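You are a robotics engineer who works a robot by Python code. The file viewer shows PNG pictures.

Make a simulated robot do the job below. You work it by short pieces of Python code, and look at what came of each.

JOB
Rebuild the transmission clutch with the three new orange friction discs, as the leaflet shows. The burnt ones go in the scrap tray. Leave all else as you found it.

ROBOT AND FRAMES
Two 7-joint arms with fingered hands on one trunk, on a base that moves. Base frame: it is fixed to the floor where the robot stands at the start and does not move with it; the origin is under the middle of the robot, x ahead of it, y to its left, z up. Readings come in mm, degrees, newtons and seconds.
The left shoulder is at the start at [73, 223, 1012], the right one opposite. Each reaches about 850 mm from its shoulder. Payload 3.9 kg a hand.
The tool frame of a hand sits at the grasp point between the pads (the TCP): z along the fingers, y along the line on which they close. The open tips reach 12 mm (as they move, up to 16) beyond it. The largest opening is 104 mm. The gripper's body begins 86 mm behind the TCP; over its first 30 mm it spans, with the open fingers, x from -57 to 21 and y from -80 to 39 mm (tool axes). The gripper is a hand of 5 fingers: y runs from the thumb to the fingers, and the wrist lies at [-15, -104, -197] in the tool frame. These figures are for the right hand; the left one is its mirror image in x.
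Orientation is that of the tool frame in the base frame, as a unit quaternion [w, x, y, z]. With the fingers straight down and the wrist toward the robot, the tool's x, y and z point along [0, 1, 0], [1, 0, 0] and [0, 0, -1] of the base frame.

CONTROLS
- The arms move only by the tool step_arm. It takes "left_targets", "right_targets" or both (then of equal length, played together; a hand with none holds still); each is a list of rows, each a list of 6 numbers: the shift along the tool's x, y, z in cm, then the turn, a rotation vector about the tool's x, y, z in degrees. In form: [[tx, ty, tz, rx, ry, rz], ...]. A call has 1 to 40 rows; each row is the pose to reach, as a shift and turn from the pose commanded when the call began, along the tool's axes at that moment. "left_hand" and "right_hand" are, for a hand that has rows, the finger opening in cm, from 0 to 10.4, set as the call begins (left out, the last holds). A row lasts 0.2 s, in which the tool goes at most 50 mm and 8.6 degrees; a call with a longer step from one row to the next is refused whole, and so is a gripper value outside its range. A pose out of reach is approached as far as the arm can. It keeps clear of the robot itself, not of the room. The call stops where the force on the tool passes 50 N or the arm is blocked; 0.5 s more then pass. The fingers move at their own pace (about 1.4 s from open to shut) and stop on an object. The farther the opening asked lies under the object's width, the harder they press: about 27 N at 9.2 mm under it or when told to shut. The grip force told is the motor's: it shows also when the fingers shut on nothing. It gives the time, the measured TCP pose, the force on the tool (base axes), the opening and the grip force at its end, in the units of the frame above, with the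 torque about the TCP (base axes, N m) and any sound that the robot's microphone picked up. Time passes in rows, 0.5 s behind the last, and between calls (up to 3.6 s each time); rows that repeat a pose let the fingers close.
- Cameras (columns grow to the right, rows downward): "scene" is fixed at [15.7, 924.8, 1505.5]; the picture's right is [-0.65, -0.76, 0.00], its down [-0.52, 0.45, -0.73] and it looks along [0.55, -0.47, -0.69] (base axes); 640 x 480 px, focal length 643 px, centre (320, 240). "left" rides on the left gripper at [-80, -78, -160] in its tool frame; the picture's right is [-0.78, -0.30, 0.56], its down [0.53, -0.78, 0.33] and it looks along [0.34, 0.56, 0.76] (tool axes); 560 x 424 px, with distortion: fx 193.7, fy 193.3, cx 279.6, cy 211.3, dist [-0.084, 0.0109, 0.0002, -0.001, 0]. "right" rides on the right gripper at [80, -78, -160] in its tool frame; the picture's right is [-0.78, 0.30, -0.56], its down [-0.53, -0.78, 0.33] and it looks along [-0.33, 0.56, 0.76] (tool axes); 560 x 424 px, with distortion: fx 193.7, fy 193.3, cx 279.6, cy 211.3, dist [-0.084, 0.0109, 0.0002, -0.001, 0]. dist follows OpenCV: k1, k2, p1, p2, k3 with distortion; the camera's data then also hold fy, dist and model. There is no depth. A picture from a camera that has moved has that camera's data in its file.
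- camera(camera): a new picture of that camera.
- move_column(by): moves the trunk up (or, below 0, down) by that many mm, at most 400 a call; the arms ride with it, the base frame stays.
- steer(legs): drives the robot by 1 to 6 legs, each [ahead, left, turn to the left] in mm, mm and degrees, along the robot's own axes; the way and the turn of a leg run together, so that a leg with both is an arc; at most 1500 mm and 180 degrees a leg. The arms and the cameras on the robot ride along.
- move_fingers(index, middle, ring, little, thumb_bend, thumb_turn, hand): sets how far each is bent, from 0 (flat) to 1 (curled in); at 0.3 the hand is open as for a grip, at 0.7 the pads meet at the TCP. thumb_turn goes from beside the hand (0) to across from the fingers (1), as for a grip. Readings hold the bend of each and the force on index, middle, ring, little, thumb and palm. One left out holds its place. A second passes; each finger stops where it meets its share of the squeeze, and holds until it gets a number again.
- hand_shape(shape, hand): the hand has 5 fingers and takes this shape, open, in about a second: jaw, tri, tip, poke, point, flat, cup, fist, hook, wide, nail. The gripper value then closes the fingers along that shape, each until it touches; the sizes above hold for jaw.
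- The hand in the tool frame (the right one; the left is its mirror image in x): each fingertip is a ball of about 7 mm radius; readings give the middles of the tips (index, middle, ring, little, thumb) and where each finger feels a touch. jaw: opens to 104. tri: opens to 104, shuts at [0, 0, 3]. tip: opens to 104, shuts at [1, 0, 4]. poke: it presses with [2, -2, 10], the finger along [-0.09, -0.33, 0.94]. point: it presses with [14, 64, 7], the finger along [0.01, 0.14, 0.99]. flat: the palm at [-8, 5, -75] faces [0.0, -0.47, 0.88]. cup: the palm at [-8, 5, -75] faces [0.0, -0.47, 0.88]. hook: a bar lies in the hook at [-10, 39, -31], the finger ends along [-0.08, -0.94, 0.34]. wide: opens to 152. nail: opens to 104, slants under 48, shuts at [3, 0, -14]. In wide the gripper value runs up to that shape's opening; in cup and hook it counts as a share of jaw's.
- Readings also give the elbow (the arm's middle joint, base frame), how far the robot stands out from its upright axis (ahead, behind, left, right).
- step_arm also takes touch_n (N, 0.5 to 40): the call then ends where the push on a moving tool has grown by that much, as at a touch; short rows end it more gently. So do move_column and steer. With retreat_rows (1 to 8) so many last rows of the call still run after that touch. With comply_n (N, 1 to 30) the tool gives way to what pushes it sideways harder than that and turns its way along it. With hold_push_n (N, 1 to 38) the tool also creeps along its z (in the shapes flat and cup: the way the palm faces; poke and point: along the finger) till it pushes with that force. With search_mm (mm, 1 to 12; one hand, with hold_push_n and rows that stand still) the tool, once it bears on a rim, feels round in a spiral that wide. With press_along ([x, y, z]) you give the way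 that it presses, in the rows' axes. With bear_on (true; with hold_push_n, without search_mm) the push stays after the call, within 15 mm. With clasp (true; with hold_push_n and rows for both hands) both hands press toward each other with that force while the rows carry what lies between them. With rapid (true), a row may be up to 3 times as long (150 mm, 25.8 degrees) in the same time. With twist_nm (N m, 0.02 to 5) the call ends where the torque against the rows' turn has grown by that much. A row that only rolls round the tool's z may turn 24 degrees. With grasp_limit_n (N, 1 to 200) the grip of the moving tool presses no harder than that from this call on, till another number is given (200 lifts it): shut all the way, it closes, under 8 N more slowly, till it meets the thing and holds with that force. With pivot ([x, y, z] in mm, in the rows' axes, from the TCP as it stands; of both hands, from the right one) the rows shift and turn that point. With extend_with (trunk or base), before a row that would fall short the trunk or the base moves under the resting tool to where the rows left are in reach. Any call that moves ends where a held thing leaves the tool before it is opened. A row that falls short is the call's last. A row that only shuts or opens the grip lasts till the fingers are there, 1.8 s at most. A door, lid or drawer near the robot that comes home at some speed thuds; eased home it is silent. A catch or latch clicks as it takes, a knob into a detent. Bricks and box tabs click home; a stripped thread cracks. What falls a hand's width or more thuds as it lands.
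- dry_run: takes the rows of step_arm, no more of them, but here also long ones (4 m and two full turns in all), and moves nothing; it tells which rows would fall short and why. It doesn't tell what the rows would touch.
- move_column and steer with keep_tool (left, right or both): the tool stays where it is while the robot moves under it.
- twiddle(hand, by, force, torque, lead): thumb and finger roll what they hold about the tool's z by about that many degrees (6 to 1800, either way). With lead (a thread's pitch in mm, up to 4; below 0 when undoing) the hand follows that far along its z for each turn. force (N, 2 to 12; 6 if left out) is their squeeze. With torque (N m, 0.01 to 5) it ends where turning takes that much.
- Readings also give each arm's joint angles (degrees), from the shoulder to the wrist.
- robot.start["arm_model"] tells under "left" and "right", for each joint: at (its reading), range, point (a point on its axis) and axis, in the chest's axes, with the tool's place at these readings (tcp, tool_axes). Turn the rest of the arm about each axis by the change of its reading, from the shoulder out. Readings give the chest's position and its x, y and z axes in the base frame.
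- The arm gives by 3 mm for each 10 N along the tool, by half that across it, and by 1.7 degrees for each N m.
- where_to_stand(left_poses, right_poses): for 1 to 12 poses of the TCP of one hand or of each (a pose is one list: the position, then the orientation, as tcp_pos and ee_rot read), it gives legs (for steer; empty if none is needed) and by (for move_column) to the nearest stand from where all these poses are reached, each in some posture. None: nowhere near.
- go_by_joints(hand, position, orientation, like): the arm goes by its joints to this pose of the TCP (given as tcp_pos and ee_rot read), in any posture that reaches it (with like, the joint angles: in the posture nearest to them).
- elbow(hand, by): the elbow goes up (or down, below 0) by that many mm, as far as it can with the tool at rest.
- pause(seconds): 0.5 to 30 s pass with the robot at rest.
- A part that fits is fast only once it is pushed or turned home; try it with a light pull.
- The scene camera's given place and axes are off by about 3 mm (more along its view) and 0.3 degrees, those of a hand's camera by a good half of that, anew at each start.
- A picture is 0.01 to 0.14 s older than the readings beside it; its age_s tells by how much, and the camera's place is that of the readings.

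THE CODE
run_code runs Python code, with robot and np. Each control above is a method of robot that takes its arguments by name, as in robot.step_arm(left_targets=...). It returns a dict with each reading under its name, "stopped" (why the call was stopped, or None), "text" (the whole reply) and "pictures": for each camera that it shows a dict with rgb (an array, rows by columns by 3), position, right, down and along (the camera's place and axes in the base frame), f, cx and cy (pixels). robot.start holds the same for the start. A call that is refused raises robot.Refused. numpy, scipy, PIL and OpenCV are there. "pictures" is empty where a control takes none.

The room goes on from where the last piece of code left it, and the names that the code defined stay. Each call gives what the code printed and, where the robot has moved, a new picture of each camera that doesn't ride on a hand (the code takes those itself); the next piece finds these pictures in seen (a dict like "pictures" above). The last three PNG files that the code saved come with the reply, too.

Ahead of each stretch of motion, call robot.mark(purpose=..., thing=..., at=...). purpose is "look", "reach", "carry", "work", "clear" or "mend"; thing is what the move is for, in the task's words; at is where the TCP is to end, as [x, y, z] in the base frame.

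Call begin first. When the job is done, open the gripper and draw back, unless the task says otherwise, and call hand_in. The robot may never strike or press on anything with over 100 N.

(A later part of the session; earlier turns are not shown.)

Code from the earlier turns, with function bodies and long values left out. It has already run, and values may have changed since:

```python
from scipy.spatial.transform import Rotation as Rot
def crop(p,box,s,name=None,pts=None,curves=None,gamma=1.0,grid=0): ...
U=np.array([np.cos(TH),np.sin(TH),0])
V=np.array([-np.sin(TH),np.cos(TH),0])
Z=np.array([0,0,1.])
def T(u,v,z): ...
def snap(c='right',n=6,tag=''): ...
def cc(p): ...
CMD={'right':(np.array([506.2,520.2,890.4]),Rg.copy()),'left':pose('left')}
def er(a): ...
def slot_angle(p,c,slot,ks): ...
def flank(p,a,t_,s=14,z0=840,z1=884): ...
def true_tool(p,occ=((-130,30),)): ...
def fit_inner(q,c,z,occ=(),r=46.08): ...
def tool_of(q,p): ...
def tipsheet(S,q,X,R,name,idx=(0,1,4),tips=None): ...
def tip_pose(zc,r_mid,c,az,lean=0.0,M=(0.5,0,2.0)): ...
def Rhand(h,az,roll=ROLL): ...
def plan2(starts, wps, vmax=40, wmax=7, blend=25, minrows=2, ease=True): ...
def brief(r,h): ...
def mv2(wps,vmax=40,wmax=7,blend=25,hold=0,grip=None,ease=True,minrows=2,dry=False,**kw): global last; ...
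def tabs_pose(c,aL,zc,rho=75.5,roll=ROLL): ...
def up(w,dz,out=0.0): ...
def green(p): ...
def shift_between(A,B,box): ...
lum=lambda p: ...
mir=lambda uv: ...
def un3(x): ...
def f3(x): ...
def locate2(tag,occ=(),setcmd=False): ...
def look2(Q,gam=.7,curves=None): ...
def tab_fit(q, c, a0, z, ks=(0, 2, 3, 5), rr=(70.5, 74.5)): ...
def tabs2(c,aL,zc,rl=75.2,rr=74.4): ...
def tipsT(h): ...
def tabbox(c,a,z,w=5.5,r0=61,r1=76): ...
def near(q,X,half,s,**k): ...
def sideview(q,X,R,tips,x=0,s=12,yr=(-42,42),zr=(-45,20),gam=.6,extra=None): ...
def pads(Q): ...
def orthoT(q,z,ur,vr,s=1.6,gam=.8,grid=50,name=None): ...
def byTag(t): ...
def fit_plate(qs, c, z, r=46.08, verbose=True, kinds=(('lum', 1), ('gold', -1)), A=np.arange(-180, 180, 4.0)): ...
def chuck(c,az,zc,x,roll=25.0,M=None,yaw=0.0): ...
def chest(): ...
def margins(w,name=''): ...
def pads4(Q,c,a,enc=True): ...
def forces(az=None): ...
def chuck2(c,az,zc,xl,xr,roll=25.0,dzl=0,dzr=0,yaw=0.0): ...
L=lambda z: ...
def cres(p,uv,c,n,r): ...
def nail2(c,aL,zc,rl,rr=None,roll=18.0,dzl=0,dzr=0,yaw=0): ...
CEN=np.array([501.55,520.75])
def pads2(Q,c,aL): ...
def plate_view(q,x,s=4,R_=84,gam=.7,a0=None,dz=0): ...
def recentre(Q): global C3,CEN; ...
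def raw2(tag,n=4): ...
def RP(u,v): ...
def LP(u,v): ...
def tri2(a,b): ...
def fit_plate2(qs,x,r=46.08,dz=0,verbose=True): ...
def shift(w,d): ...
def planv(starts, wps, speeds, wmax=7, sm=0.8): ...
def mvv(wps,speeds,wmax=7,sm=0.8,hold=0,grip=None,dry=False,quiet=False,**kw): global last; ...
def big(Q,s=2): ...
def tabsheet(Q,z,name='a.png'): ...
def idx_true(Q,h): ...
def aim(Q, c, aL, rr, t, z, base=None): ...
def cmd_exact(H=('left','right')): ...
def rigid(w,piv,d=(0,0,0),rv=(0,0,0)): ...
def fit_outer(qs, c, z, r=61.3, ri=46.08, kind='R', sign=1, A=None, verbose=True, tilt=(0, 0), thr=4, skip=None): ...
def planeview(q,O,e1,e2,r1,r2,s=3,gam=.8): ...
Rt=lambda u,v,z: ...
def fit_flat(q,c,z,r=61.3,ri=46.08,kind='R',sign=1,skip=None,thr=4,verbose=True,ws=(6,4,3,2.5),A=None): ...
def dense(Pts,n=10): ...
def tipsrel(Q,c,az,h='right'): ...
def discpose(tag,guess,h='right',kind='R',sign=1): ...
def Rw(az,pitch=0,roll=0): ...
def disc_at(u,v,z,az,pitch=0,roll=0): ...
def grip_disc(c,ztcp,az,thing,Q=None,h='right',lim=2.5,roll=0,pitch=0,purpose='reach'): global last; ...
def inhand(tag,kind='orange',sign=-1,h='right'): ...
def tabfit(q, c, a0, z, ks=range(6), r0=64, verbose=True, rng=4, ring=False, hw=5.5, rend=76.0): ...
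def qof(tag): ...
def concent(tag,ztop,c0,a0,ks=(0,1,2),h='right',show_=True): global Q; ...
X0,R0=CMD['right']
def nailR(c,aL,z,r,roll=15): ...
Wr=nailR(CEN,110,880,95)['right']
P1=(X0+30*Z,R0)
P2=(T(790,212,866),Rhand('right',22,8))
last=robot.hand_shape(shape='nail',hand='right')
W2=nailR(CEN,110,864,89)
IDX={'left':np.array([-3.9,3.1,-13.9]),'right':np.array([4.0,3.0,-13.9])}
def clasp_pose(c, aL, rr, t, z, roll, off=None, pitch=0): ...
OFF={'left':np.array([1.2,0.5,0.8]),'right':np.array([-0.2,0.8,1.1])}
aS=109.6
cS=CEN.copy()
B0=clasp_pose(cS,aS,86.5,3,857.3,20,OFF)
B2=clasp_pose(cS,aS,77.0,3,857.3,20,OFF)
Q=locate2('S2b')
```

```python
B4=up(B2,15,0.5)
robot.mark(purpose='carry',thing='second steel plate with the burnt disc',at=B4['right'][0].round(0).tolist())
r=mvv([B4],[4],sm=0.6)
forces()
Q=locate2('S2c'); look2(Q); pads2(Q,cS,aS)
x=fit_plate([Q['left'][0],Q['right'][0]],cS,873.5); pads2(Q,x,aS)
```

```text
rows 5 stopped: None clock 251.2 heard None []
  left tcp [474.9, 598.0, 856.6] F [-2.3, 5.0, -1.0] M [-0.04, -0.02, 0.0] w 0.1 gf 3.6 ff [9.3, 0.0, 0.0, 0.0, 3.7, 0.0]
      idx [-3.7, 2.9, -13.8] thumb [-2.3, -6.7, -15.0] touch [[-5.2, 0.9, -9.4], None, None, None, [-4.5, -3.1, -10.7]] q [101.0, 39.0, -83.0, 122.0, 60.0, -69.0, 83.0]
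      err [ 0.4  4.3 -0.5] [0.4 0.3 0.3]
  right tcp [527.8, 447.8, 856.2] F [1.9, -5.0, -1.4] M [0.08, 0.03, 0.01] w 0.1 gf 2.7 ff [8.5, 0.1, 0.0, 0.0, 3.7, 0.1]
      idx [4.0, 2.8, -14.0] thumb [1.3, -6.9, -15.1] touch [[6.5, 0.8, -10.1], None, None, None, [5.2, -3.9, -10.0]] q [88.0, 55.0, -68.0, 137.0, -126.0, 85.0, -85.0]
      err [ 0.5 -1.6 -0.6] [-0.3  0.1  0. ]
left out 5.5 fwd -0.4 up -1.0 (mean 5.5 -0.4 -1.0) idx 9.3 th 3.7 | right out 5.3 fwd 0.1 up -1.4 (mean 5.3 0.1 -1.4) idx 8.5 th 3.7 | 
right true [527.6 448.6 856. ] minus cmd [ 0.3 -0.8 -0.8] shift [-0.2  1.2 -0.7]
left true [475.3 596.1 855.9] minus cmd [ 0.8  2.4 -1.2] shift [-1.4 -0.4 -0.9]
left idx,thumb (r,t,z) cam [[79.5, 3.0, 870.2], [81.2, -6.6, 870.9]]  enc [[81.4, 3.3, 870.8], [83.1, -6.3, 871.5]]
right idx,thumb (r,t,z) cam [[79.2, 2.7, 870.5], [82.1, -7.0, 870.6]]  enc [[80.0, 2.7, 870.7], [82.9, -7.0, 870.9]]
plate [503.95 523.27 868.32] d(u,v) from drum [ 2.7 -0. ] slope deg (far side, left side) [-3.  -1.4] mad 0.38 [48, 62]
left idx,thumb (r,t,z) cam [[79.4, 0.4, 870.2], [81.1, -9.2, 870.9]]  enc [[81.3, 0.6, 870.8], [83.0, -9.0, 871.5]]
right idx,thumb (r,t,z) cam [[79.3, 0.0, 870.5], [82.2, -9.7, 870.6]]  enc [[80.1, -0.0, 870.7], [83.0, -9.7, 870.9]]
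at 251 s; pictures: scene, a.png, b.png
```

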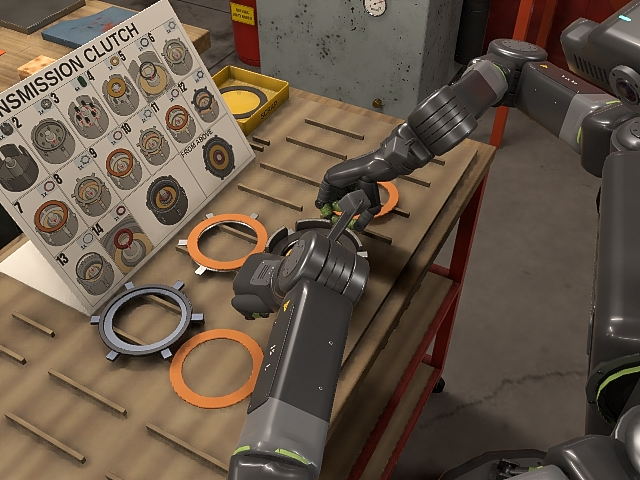

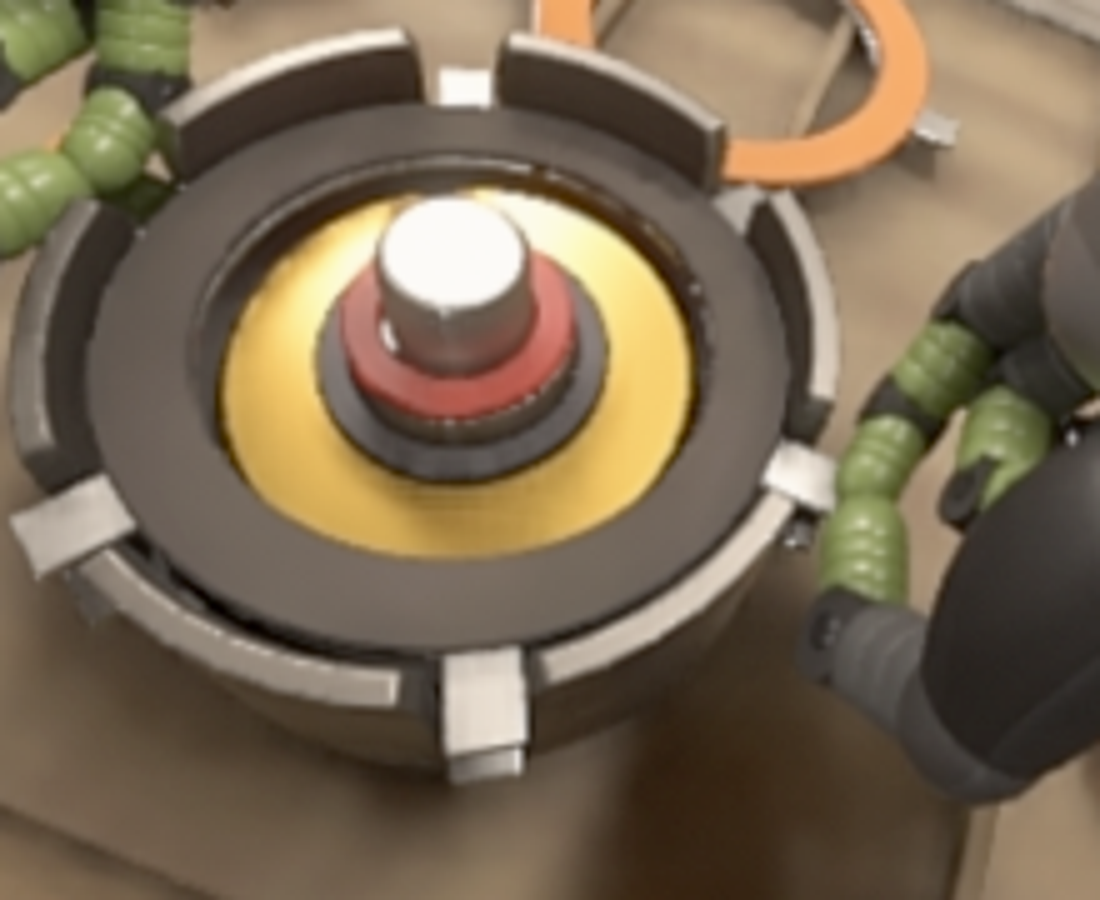

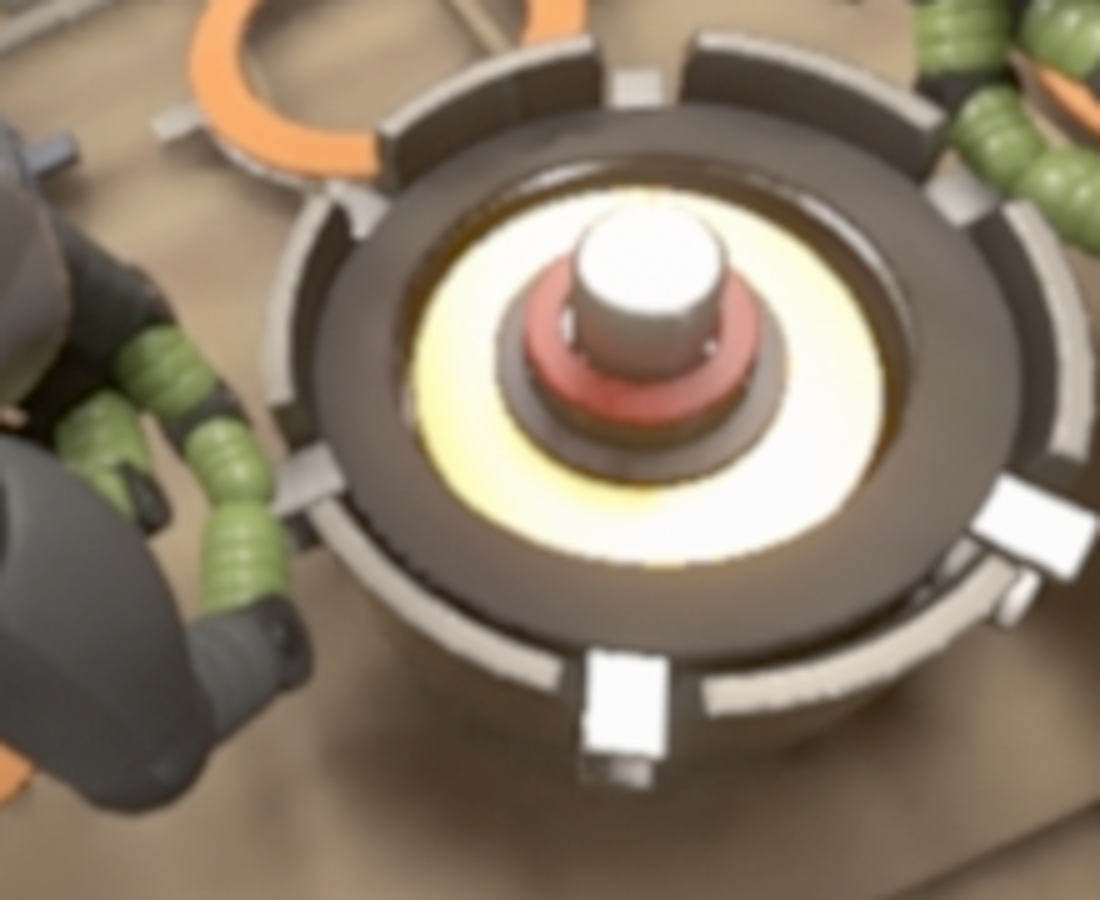

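```python
def carry_out(w,cnow,zbot,dst,zdst,pitch,aL,thing,above=5):
    pv=np.r_[cnow[:2],zbot]; d=np.r_[dst[:2]-cnow[:2],0]; top=906-zbot; rv=-pitch*er(aL)
    K1=rigid(w,pv,[0,0,10],0.25*rv); K2=rigid(w,pv,[0,0,top],rv); K3=shift(K2,0.55*d); K4=shift(K2,d-[0,0,10]); K5=shift(K2,d+[0,0,zdst+above-906])
    robot.mark(purpose='carry',thing=thing,at=K5['right'][0].round(0).tolist())
    r=mvv([K1,K2,K3,K4,K5],[6,9,18,18,14],sm=1.1); forces(); return K5
cN=cS+1.5*U[:2]
K5=carry_out(B4,cN,864.8,T(809.8,301.7,0),828.1,3.7,aS,'second steel plate with the burnt disc')
Q=raw2('S2d',3); look2(Q)
x=fit_outer([Q['left'][0],Q['right'][0]],T(809.8,301.7,0),839.6,skip=50); pads2(Q,x,aS)
```

```text
rows 21 stopped: None clock 255.7 heard None []
  left tcp [622.6, 645.3, 822.9] F [-2.1, 5.9, -1.4] M [-0.09, -0.04, -0.02] w 0.1 gf 2.9 ff [10.5, 0.0, 0.0, 0.0, 3.4, 0.1]
      idx [-3.7, 2.9, -13.8] thumb [-2.3, -6.7, -15.0] touch [[-6.4, 1.1, -10.1], None, None, None, [-5.2, -2.8, -11.3]] q [98.0, 26.0, -85.0, 87.0, 61.0, -54.0, 65.0]
      err [ 2.6  2.4 -2.3] [0.  0.5 0.2]
  right tcp [675.3, 497.3, 824.3] F [1.2, -6.0, -0.9] M [0.03, 0.03, 0.01] w 0.1 gf 3.0 ff [9.6, 0.1, 0.0, 0.1, 3.8, 0.0]
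      idx [4.0, 2.8, -14.0] thumb [1.3, -6.9, -15.1] touch [[7.0, 1.4, -8.9], None, None, None, [4.9, -3.5, -9.9]] q [85.0, 49.0, -70.0, 107.0, -131.0, 68.0, -104.0]
      err [ 2.4 -1.3 -0.7] [-0.1  0.2 -0.4]
left out 6.3 fwd 0.1 up -1.4 (mean 6.3 0.1 -1.4) idx 10.5 th 3.4 | right out 6.0 fwd -0.9 up -0.9 (mean 6.0 -0.9 -0.9) idx 9.6 th 3.8 | 
ring [649.64 572.52 843.09] uv 811.7 301.7 slope deg (far, left) [-0.5  2.4] mad 0.71 [(28, 40), (20, 35)]
left idx,thumb (r,t,z) cam [[77.3, 1.1, 837.5], [79.0, -8.5, 837.6]]  enc [[78.8, 1.0, 837.3], [80.5, -8.6, 837.4]]
right idx,thumb (r,t,z) cam [[79.1, 1.9, 840.1], [82.0, -7.8, 839.6]]  enc [[80.5, 0.8, 839.0], [83.4, -8.9, 838.5]]
at 256 s; pictures: scene, a.png, b.png
```

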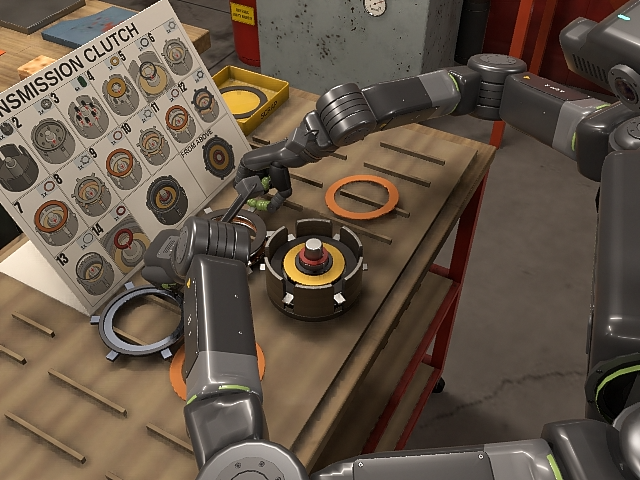

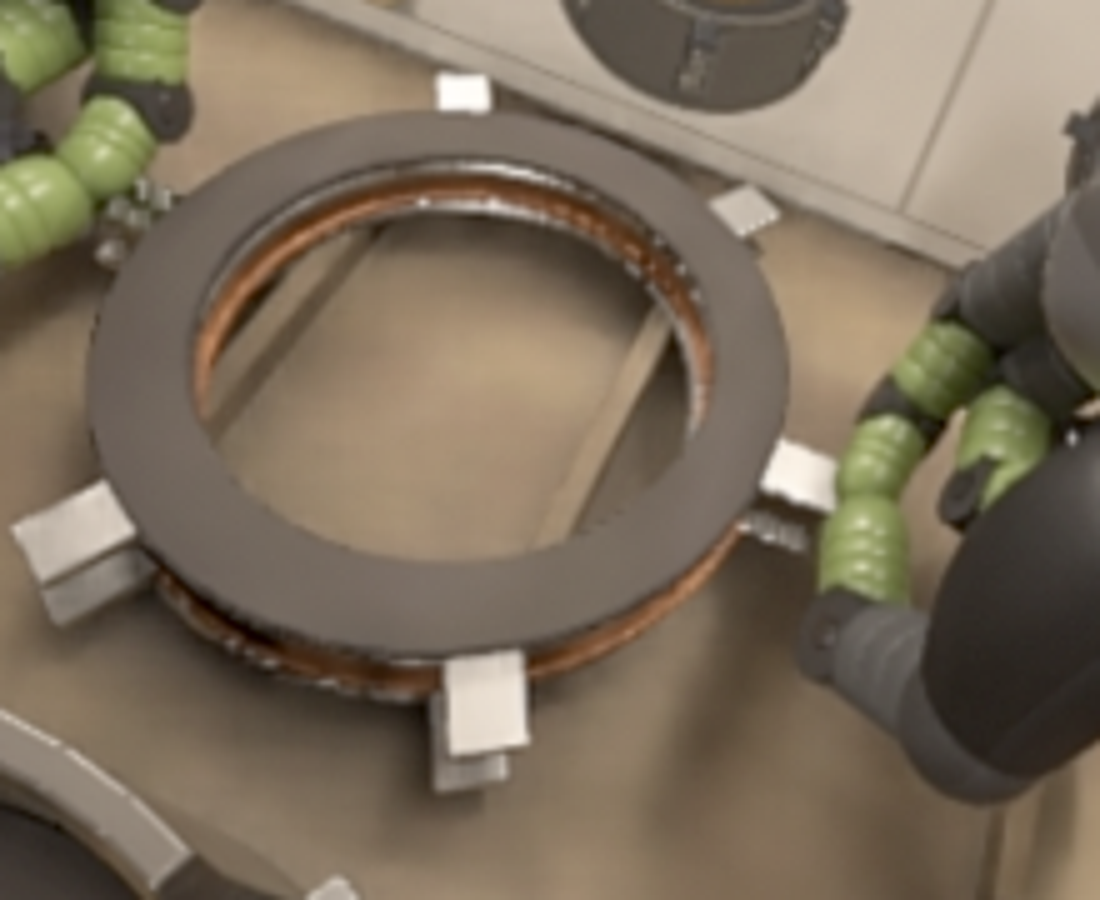

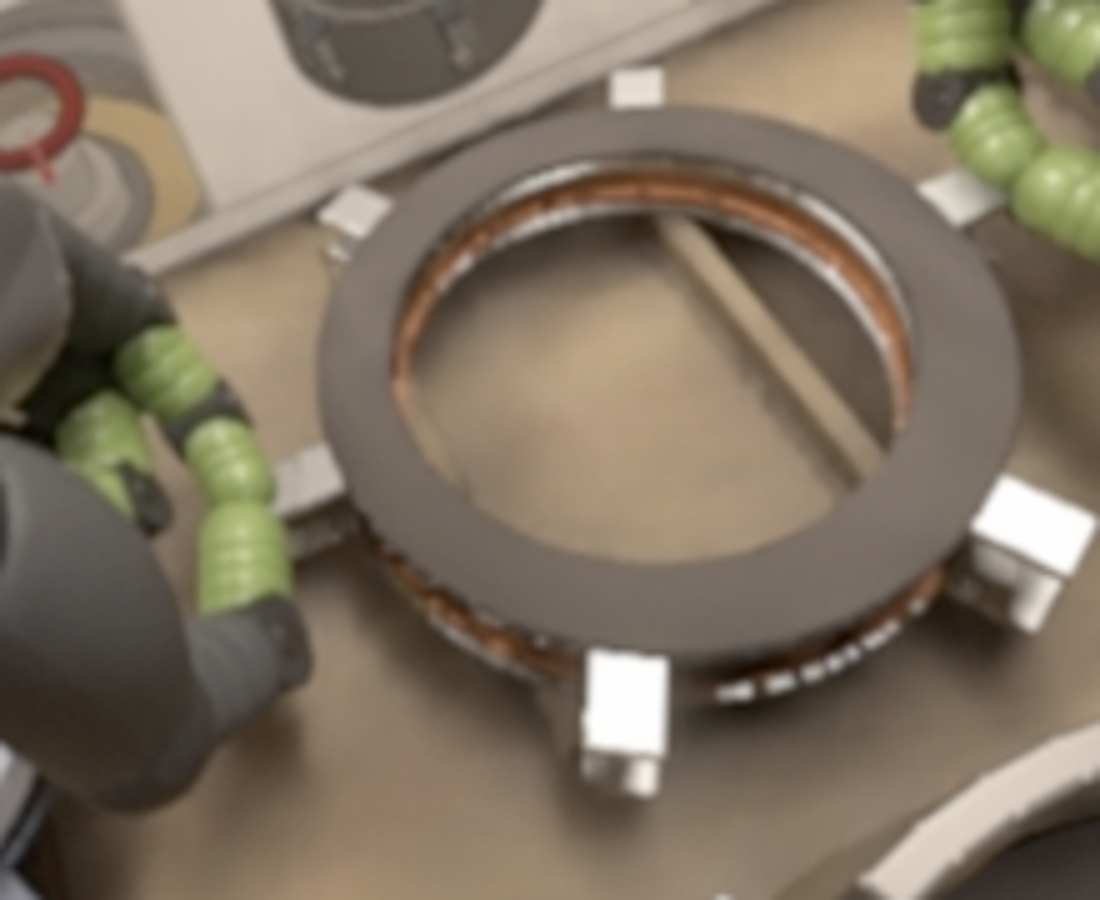

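```python
def sh2(w,dl,dr): return {'left':(w['left'][0]+dl,w['left'][1]),'right':(w['right'][0]+dr,w['right'][1])}
dxy=-1.6*U+0.7*V
K6=sh2(K5,dxy-1.5*Z,dxy-3*Z); K7=sh2(K5,dxy-6.3*Z,dxy-7.8*Z)
robot.mark(purpose='carry',thing='second steel plate with the burnt disc',at=K7['right'][0].round(0).tolist())
r=mvv([K6,K7],[3,3],sm=0.5); forces()
```

```text
rows 4 stopped: None clock 256.7 heard None []
  left tcp [619.5, 644.9, 818.7] F [-1.4, 4.8, -1.1] M [-0.06, -0.07, 0.0] w 0.1 gf 2.7 ff [12.6, 0.0, 0.0, 0.0, 3.4, 0.1]
      idx [-3.7, 2.9, -13.8] thumb [-2.3, -6.7, -15.0] touch [[-7.4, 0.1, -9.8], None, None, None, [-4.8, -3.1, -10.6]] q [97.0, 26.0, -86.0, 88.0, 60.0, -54.0, 65.0]
      err [ 1.2  1.9 -0.2] [0.  0.3 0.3]
  right tcp [672.6, 497.0, 818.5] F [2.5, -4.7, 1.7] M [0.02, 0.01, 0.01] w 0.1 gf 2.9 ff [8.4, 0.0, 0.0, 0.0, 3.5, 0.0]
      idx [4.0, 2.8, -14.0] thumb [1.3, -6.9, -15.1] touch [[6.8, 0.4, -10.0], None, None, None, [5.0, -4.7, -11.0]] q [84.0, 49.0, -70.0, 107.0, -132.0, 67.0, -103.0]
      err [ 1.5 -1.7  1.3] [ 0.  -0.1 -0.3]
left out 5.0 fwd 0.3 up -1.1 (mean 5.0 0.3 -1.1) idx 12.6 th 3.4 | right out 5.3 fwd 0.7 up 1.7 (mean 5.3 0.7 1.7) idx 8.4 th 3.5 |
at 257 s; pictures: scene
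```

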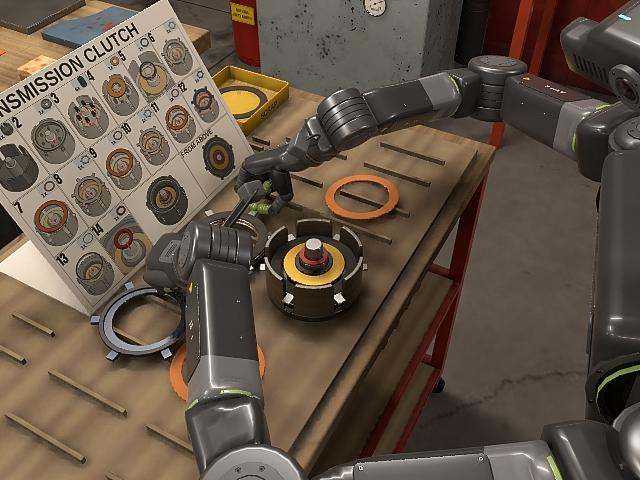

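```python
def release2(dzl=0,dzr=0,out=9.5,droll=5,thing=''):
    w={h:CMD[h] for h in ('left','right')}; d=w['left'][0]-w['right'][0]; d[2]=0; d/=np.linalg.norm(d); f=np.array([d[1],-d[0],0])
    Ws=[]
    for o,dr in ((1.5,0),(4.5,0.4*droll),(out,droll)):
        o_={}
        for h,sg,dz in (('left',1,dzl),('right',-1,dzr)):
            b=w[h][0]+w[h][1]@IDX[h]; o_[h]=rigid({h:w[h]},b,sg*o*d+dz*Z,sg*dr*f)[h]
        Ws.append(o_)
    robot.mark(purpose='clear',thing=thing,at=Ws[-1]['right'][0].round(0).tolist())
    r=mvv(Ws,[1.8,2.5,4],sm=0.4); forces(); return r
r=release2(-1.2,0.3,thing='second steel plate with the burnt disc')
Q=raw2('S2e',3); look2(Q)
for h in Q:
    xd=fit_flat(Q[h][0],T(810,301.5,0),834.6,skip=50); xt=tabfit(Q[h][0],T(810,301.5,0),49.6,830.6,ks=(0,2,3,5))
```

```text
rows 5 stopped: None clock 258.1 heard None []
  left tcp [615.8, 654.0, 815.9] F [0.8, -0.9, -1.3] M [-0.02, 0.01, -0.02] w 0.1 gf 3.4 ff [0.0, 0.0, 0.1, 0.0, 0.1, 0.0]
      idx [-3.7, 2.9, -13.8] thumb [-2.3, -6.7, -15.0] touch None q [98.0, 25.0, -87.0, 88.0, 59.0, -57.0, 64.0]
      err [ 1.2  0.9 -1.8] [0.1 0.3 0.1]
  right tcp [674.9, 488.5, 815.5] F [0.5, 0.8, -0.6] M [-0.02, 0.0, -0.02] w 0.1 gf 2.8 ff [0.0, 0.1, 0.1, 0.0, 0.0, 0.0]
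      idx [4.0, 2.8, -14.0] thumb [1.3, -6.9, -15.1] touch None q [86.0, 48.0, -71.0, 107.0, -132.0, 71.0, -105.0]
      err [ 0.1 -0.1 -2. ] [-0.   0.2  0.1]
left out -1.1 fwd 0.4 up -1.3 (mean -1.1 0.4 -1.3) idx 0.0 th 0.1 | right out -0.6 fwd 0.7 up -0.6 (mean -0.6 0.7 -0.6) idx 0.0 th 0.0 | 
RS2e flat ring [647.   570.69] uv 808.5 300.9 mad 0.14 20 37
RS2e tabs centre [647.7  571.15] uv 809.4 301.1 angle 50.19 score 3.28
LS2e flat ring [646.76 570.47] uv 808.2 300.8 mad 0.22 19 49
LS2e tabs centre [647.54 570.23] uv 808.9 300.3 angle 50.16 score 3.35
at 258 s; pictures: scene, a.png, b.png
```

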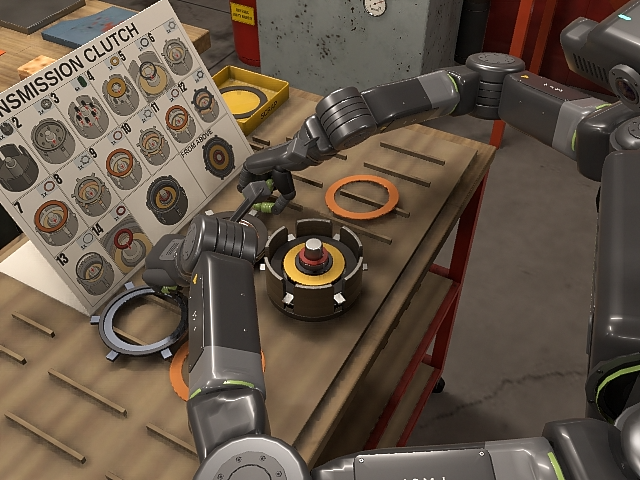

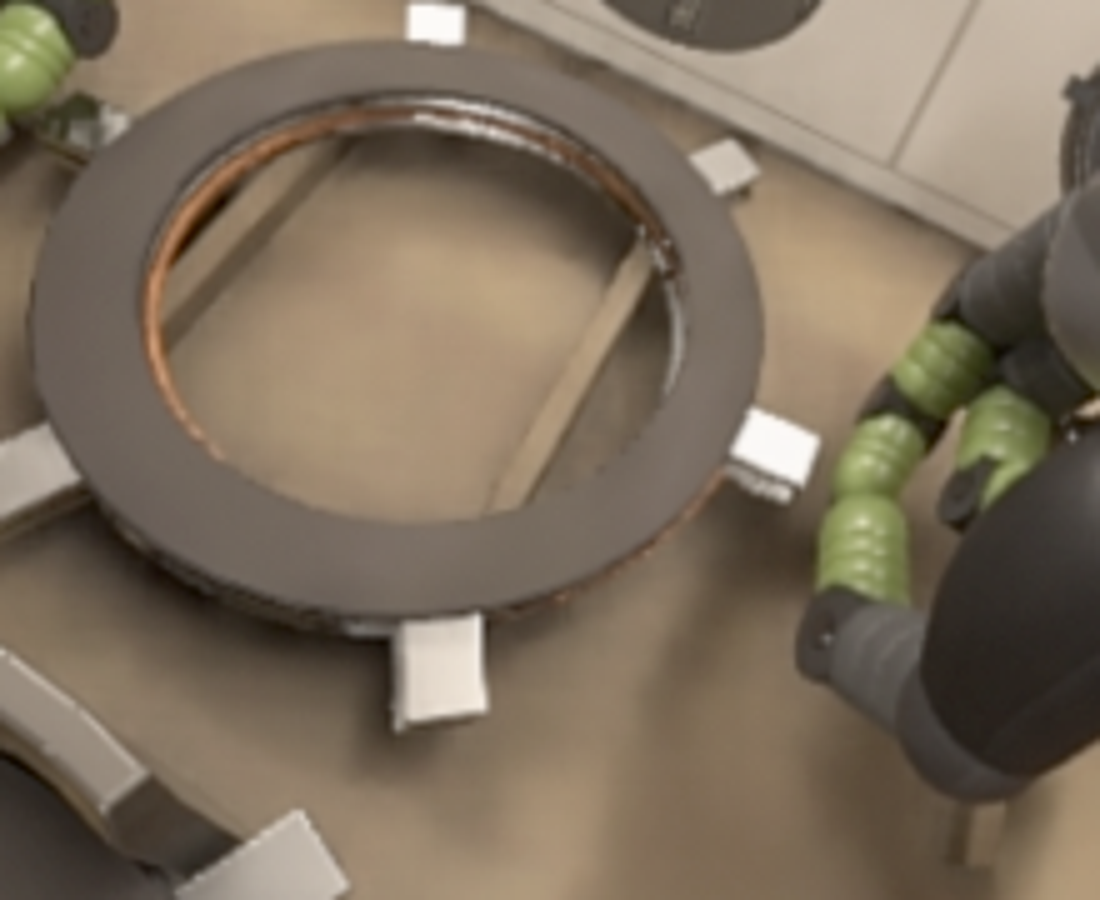

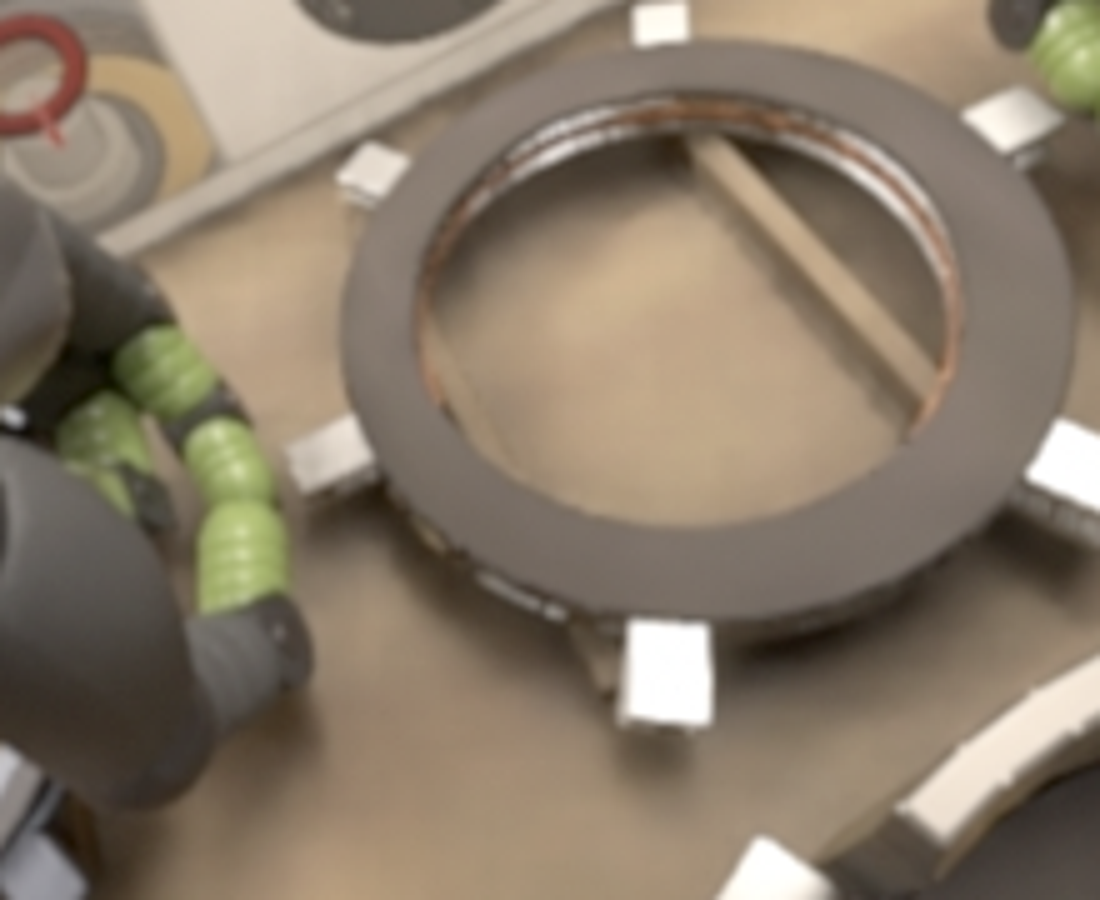

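```python
DOFF=np.array([-2.2,0.3,0.])
def to_wide_over_stack(cF,ztop,thing,dz=-3.0):
    global last
    Lw=nail2(CEN,110,866,92,92,18)['left']
    N1={'left':(CMD['left'][0]+30*Z,CMD['left'][1]),'right':(CMD['right'][0]+32*Z,CMD['right'][1])}
    N2={'left':(Lw[0]+12*Z+40*U+3*V,Lw[1]),'right':(T(812,262,884),Rhand('right',25,8))}
    R=Rw(28,0,-1); Xg=np.r_[cF[:2],ztop+dz]-R@DOFF
    N3={'left':Lw,'right':(np.r_[Xg[:2],889]+4*R[:,1]*[1,1,0],R)}
    robot.mark(purpose='reach',thing=thing,at=Xg.round(0).tolist())
    r=mvv([N1,N2,N3],[18,35,30],sm=0.8,quiet=True)
    if r['stopped']: return
    last=robot.hand_shape(shape='wide',hand='right')
    X0=CMD['right'][0]
    r=mvv([{'right':(X0-7*Z,R)},{'right':(Xg+16*Z+2*R[:,1],R)},{'right':(Xg,R)}],[4,12,7],sm=0.6,grip=13.0,grasp_limit_n=2.5)
    return r
cF=T(808.5,300.9,0)
r=to_wide_over_stack(cF,834.6,'second burnt friction disc')
Q=raw2('F2a',3); cq=fit_flat(Q['right'][0],cF,834.6,skip=50); tipsrel(Q,cq,28)
crop(Q['right'][0],(180,130,380,380),4,'a.png',gamma=.8)
```

```text
rows 8 stopped: None clock 260.9 heard None []
      err [-0.7  2.1  2. ] [ 0.2  0.  -0.2]
      err [ 2.9 -0.4 -0.1] [-0.   0.2 -0. ]
rows 9 stopped: None clock 264.0 heard None []
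  right tcp [644.6, 573.6, 831.5] F [-0.4, 0.5, -0.4] M [-0.01, 0.02, 0.0] w 130.7 gf 0.1 ff [0.0, 0.0, 0.0, 0.0, 0.0, 0.0]
      idx [6.1, 71.6, -5.5] thumb [0.0, -72.6, -6.9] touch None q [96.0, 27.0, -79.0, 94.0, -130.0, 84.0, -114.0]
      err [-1.1  1.1 -0.1] [-0.   0.2 -0. ]
RF2a flat ring [646.66 570.48] uv 808.2 300.8 mad 0.12 15 31
cam tcp [645.5 573.  831.6] tips [[8.9, 71.8, 837.7], [-8.0, 72.6, 835.9], [-24.0, 73.3, 840.4], [-40.1, 68.9, 861.5], [2.9, -72.4, 837.8]]
at 264 s; pictures: scene, a.png
```

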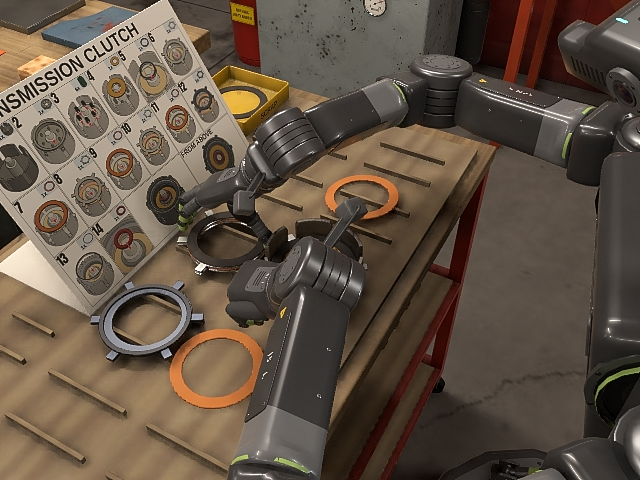

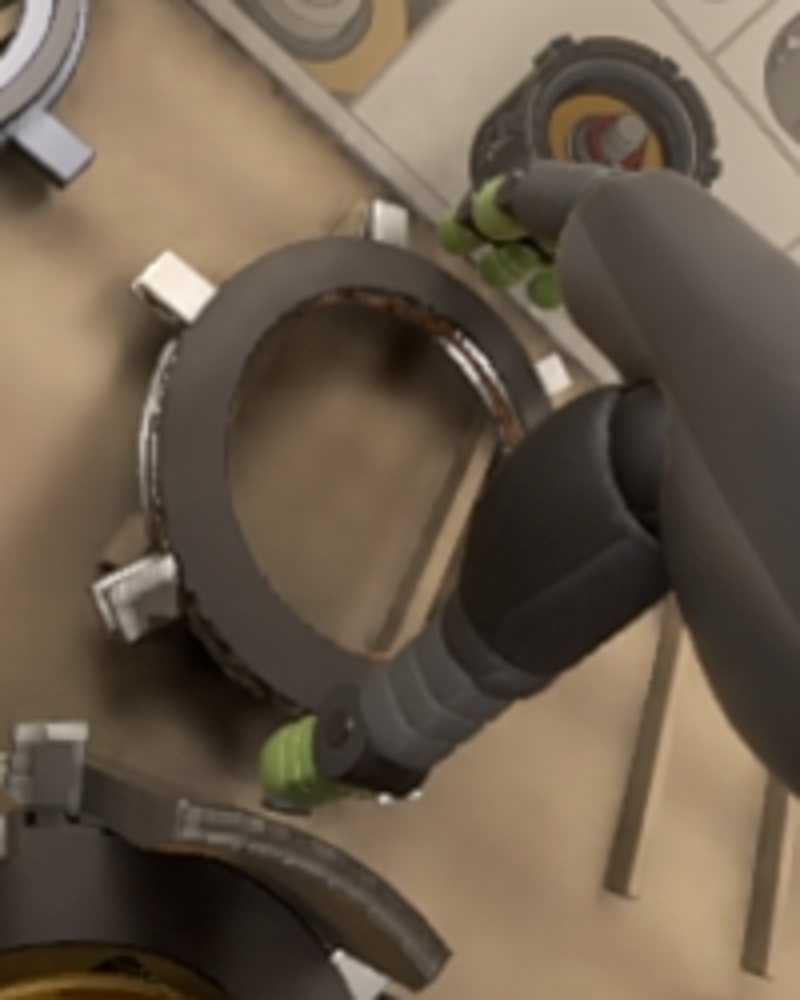

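```python
def close_and_lift(thing,tag,kind='R',sign=1,dz=10):
    global last,Q
    X0,R0=CMD['right']
    last=robot.step_arm(right_targets=[[0,0,0,0,0,0]],right_hand=10.8,grasp_limit_n=2.5); brief(last,'right'); print(last['clock'])
    robot.mark(purpose='carry',thing=thing,at=(X0+dz*Z).round(0).tolist())
    r=mvv([{'right':(X0+dz*Z,R0)}],[3.5],sm=0.5)
    Q=raw2(tag,3); inhand('R'+tag,kind,sign)
    crop(Q['right'][0],(180,130,380,380),4,'a.png',gamma=.8)
    near(Q['left'][0],X0,55,8,gamma=.7).save('b.png')
close_and_lift('second burnt friction disc','F2b')
```

```text
right tcp [644.5, 573.5, 832.0] F [-0.3, 0.07, 0.24] M [0.03, 0.0, 0.0] w 120.4 gf 2.7 ff [0.4, 0.4, 0.1, 0.0, 1.1, 0.1]
      idx [5.3, 67.2, -2.7] thumb [-0.2, -66.3, -1.5] touch [[5.8, 61.4, -2.7], [-9.6, 62.0, -1.4], None, None, [-0.2, -60.1, -1.3]] q [96.0, 27.0, -78.0, 94.0, -130.0, 85.0, -114.0]
265.1
rows 4 stopped: None clock 266.5 heard None []
  right tcp [646.3, 572.2, 841.4] F [-0.4, 0.1, -0.1] M [-0.01, 0.0, 0.01] w 117.8 gf 2.8 ff [1.2, 0.8, 0.6, 0.1, 2.7, 0.0]
      idx [6.4, 65.8, -2.2] thumb [-0.7, -65.9, -1.9] touch [[6.6, 61.0, -0.1], [-9.0, 61.2, 0.4], [-25.2, 56.4, -0.6], None, [0.8, -59.6, -1.0]] q [98.0, 27.0, -78.0, 94.0, -129.0, 85.0, -114.0]
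      err [ 0.6 -0.3 -0.2] [-0.   0.2 -0. ]
RF2b centre [-1.86  0.8  -2.86] top z at thumb -4.6 index -1.1 ring -1.7, left edge -2.1
at 266 s; pictures: scene, a.png, b.png
```

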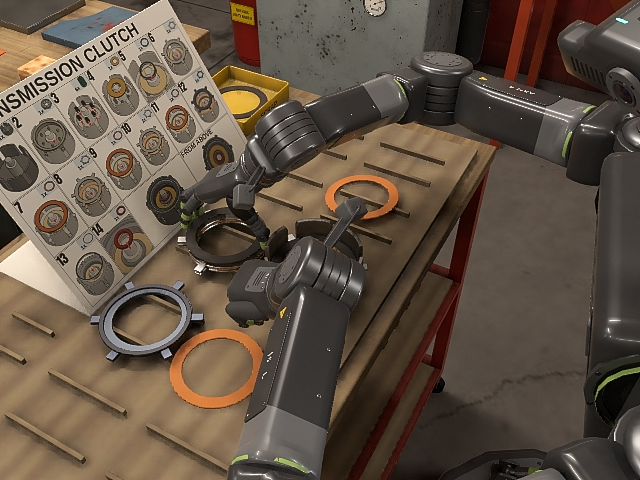

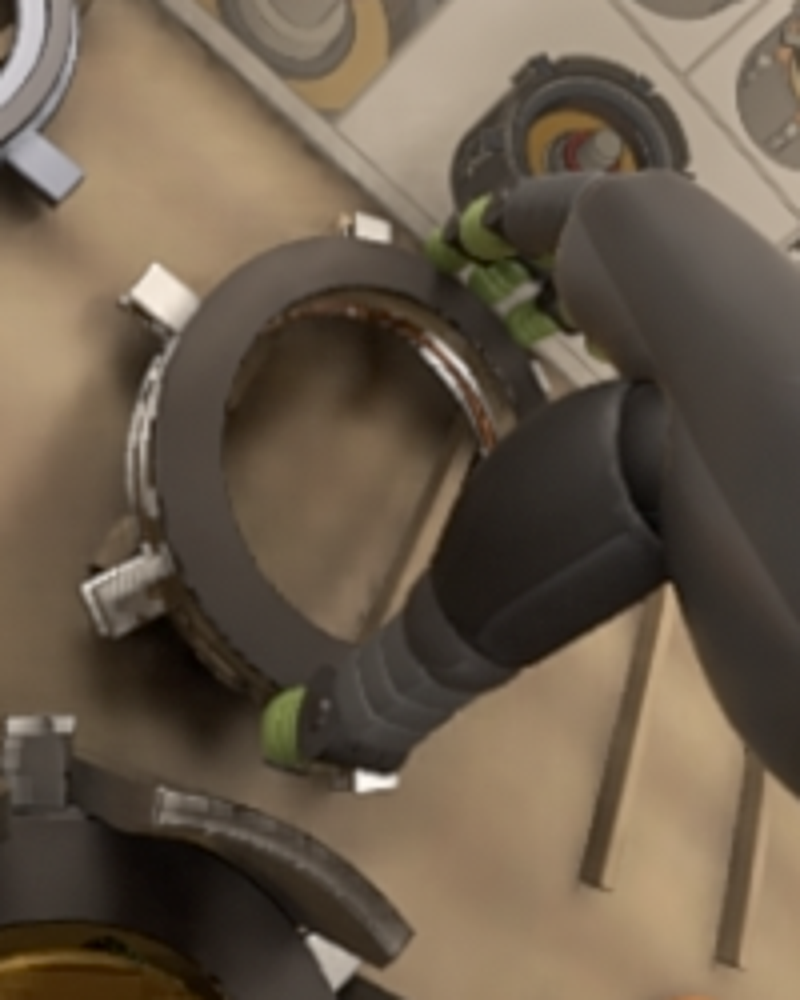

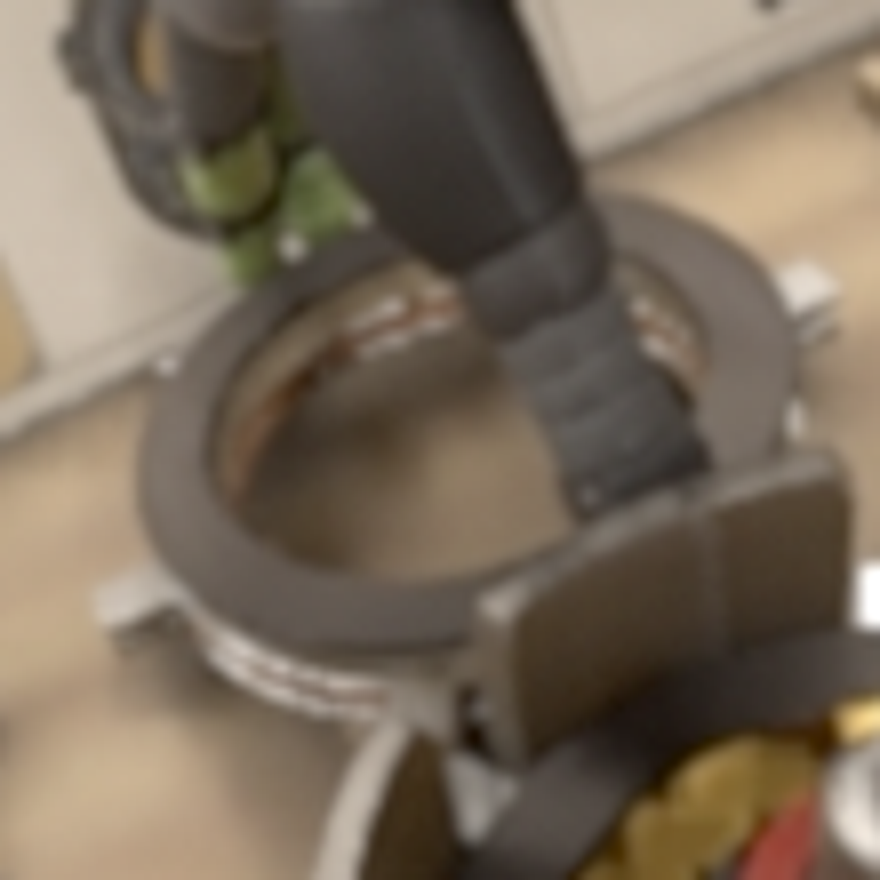

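```python
def to_tray(thing,z0):
    global last,Q
    TP=[disc_at(812,230,z0+4,25,0,-1),disc_at(822,75,max(z0+4,852),15,2,-1),disc_at(870,-25,872,6,6,-1),disc_at(985,-48,880,0,11,-1),disc_at(1021,-48,874,0,12,-1),disc_at(1022,-48,845.5,0,12,-1)]
    robot.mark(purpose='carry',thing=thing,at=TP[-1]['right'][0].round(0).tolist())
    r=mvv(TP,[24,34,32,32,22,12],sm=1.2)
    if not r['stopped']:
        robot.mark(purpose='clear',thing=thing,at=TP[-1]['right'][0].round(0).tolist())
        last=robot.step_arm(right_targets=[[0,0,0,0,0,0]],right_hand=12.8); brief(last,'right'); print(last['stopped'],last.get('heard'),last['clock'])
    Q=raw2('tr',3); crop(Q['right'][0],(120,100,420,400),3,'a.png')
to_tray('second burnt friction disc',841.6)
```

```text
rows 22 stopped: stopped in row 5 (right hand): the held thing left the tool; the commanded pose is now the measured one clock 267.8 heard None []
  right tcp [659.8, 543.3, 843.7] F [-0.2, 0.5, 0.2] M [0.0, -0.03, 0.05] w 115.0 gf 2.3 ff [0.0, 0.1, 0.0, 0.1, 0.0, 0.0]
      idx [5.6, 61.8, 0.1] thumb [-0.2, -60.5, -0.4] touch None q [97.0, 32.0, -78.0, 96.0, -128.0, 85.0, -115.0]
      err [-0.5  1.7  0.2] [-0.1  0.1 -0. ]
at 268 s; pictures: scene, a.png
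```

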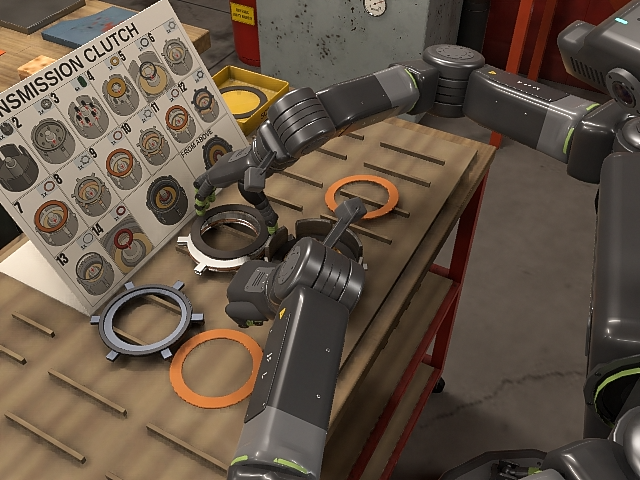

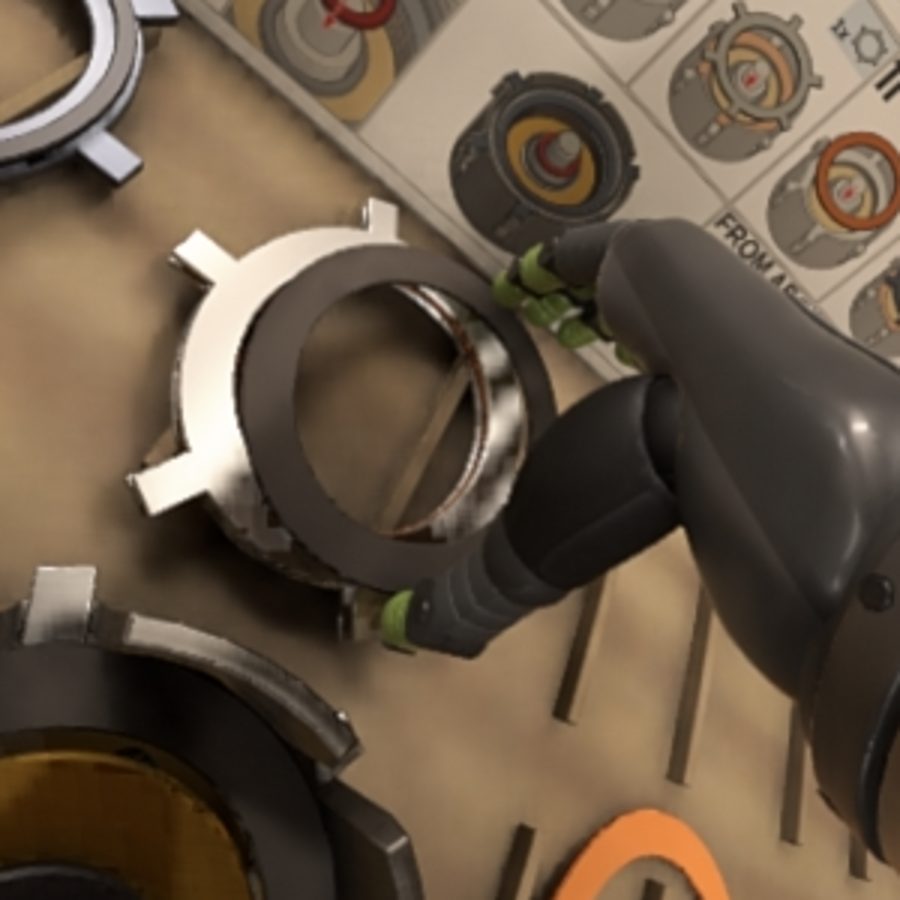

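```python
CMD.update(cmd_exact(('right',)))
Q=raw2('F2c',4); q=Q['right'][0]
cq=fit_flat(q,T(809,286,0),834.6,ws=(8,6,4,3,2.5))
xt=tabfit(q,T(809.2,300.7,0),50.1,830.6,ks=(0,1,2))
ps_=snap('scene',6,'F2c'); cs_=fit_flat(cc(ps_),cq,834.6); xt2=tabfit(cc(ps_),T(809.2,300.7,0),50.1,830.6,ks=(0,1,2))
orthoT(q,834.6,(720,900),(200,390),s=4,grid=20).save('a.png')
print(last['right_fingertips'])
```

```text
RF2c flat ring [658.78 557.2 ] uv 814.7 284.1 mad 0.34 30 27
RF2c tabs centre [648.72 570.86] uv 810.2 300.5 angle 50.19 score 3.62
F2c flat ring [658.95 556.97] uv 814.8 283.8 mad 0.24 38 28
F2c tabs centre [648.74 570.35] uv 810.0 300.0 angle 49.67 score 2.52
[[5.6, 61.8, 0.1], [-10.7, 63.7, 0.6], [-27.2, 62.0, -0.1], [-42.8, 56.5, -19.3], [-0.2, -60.5, -0.4]]
at 268 s; pictures: scene, a.png
```

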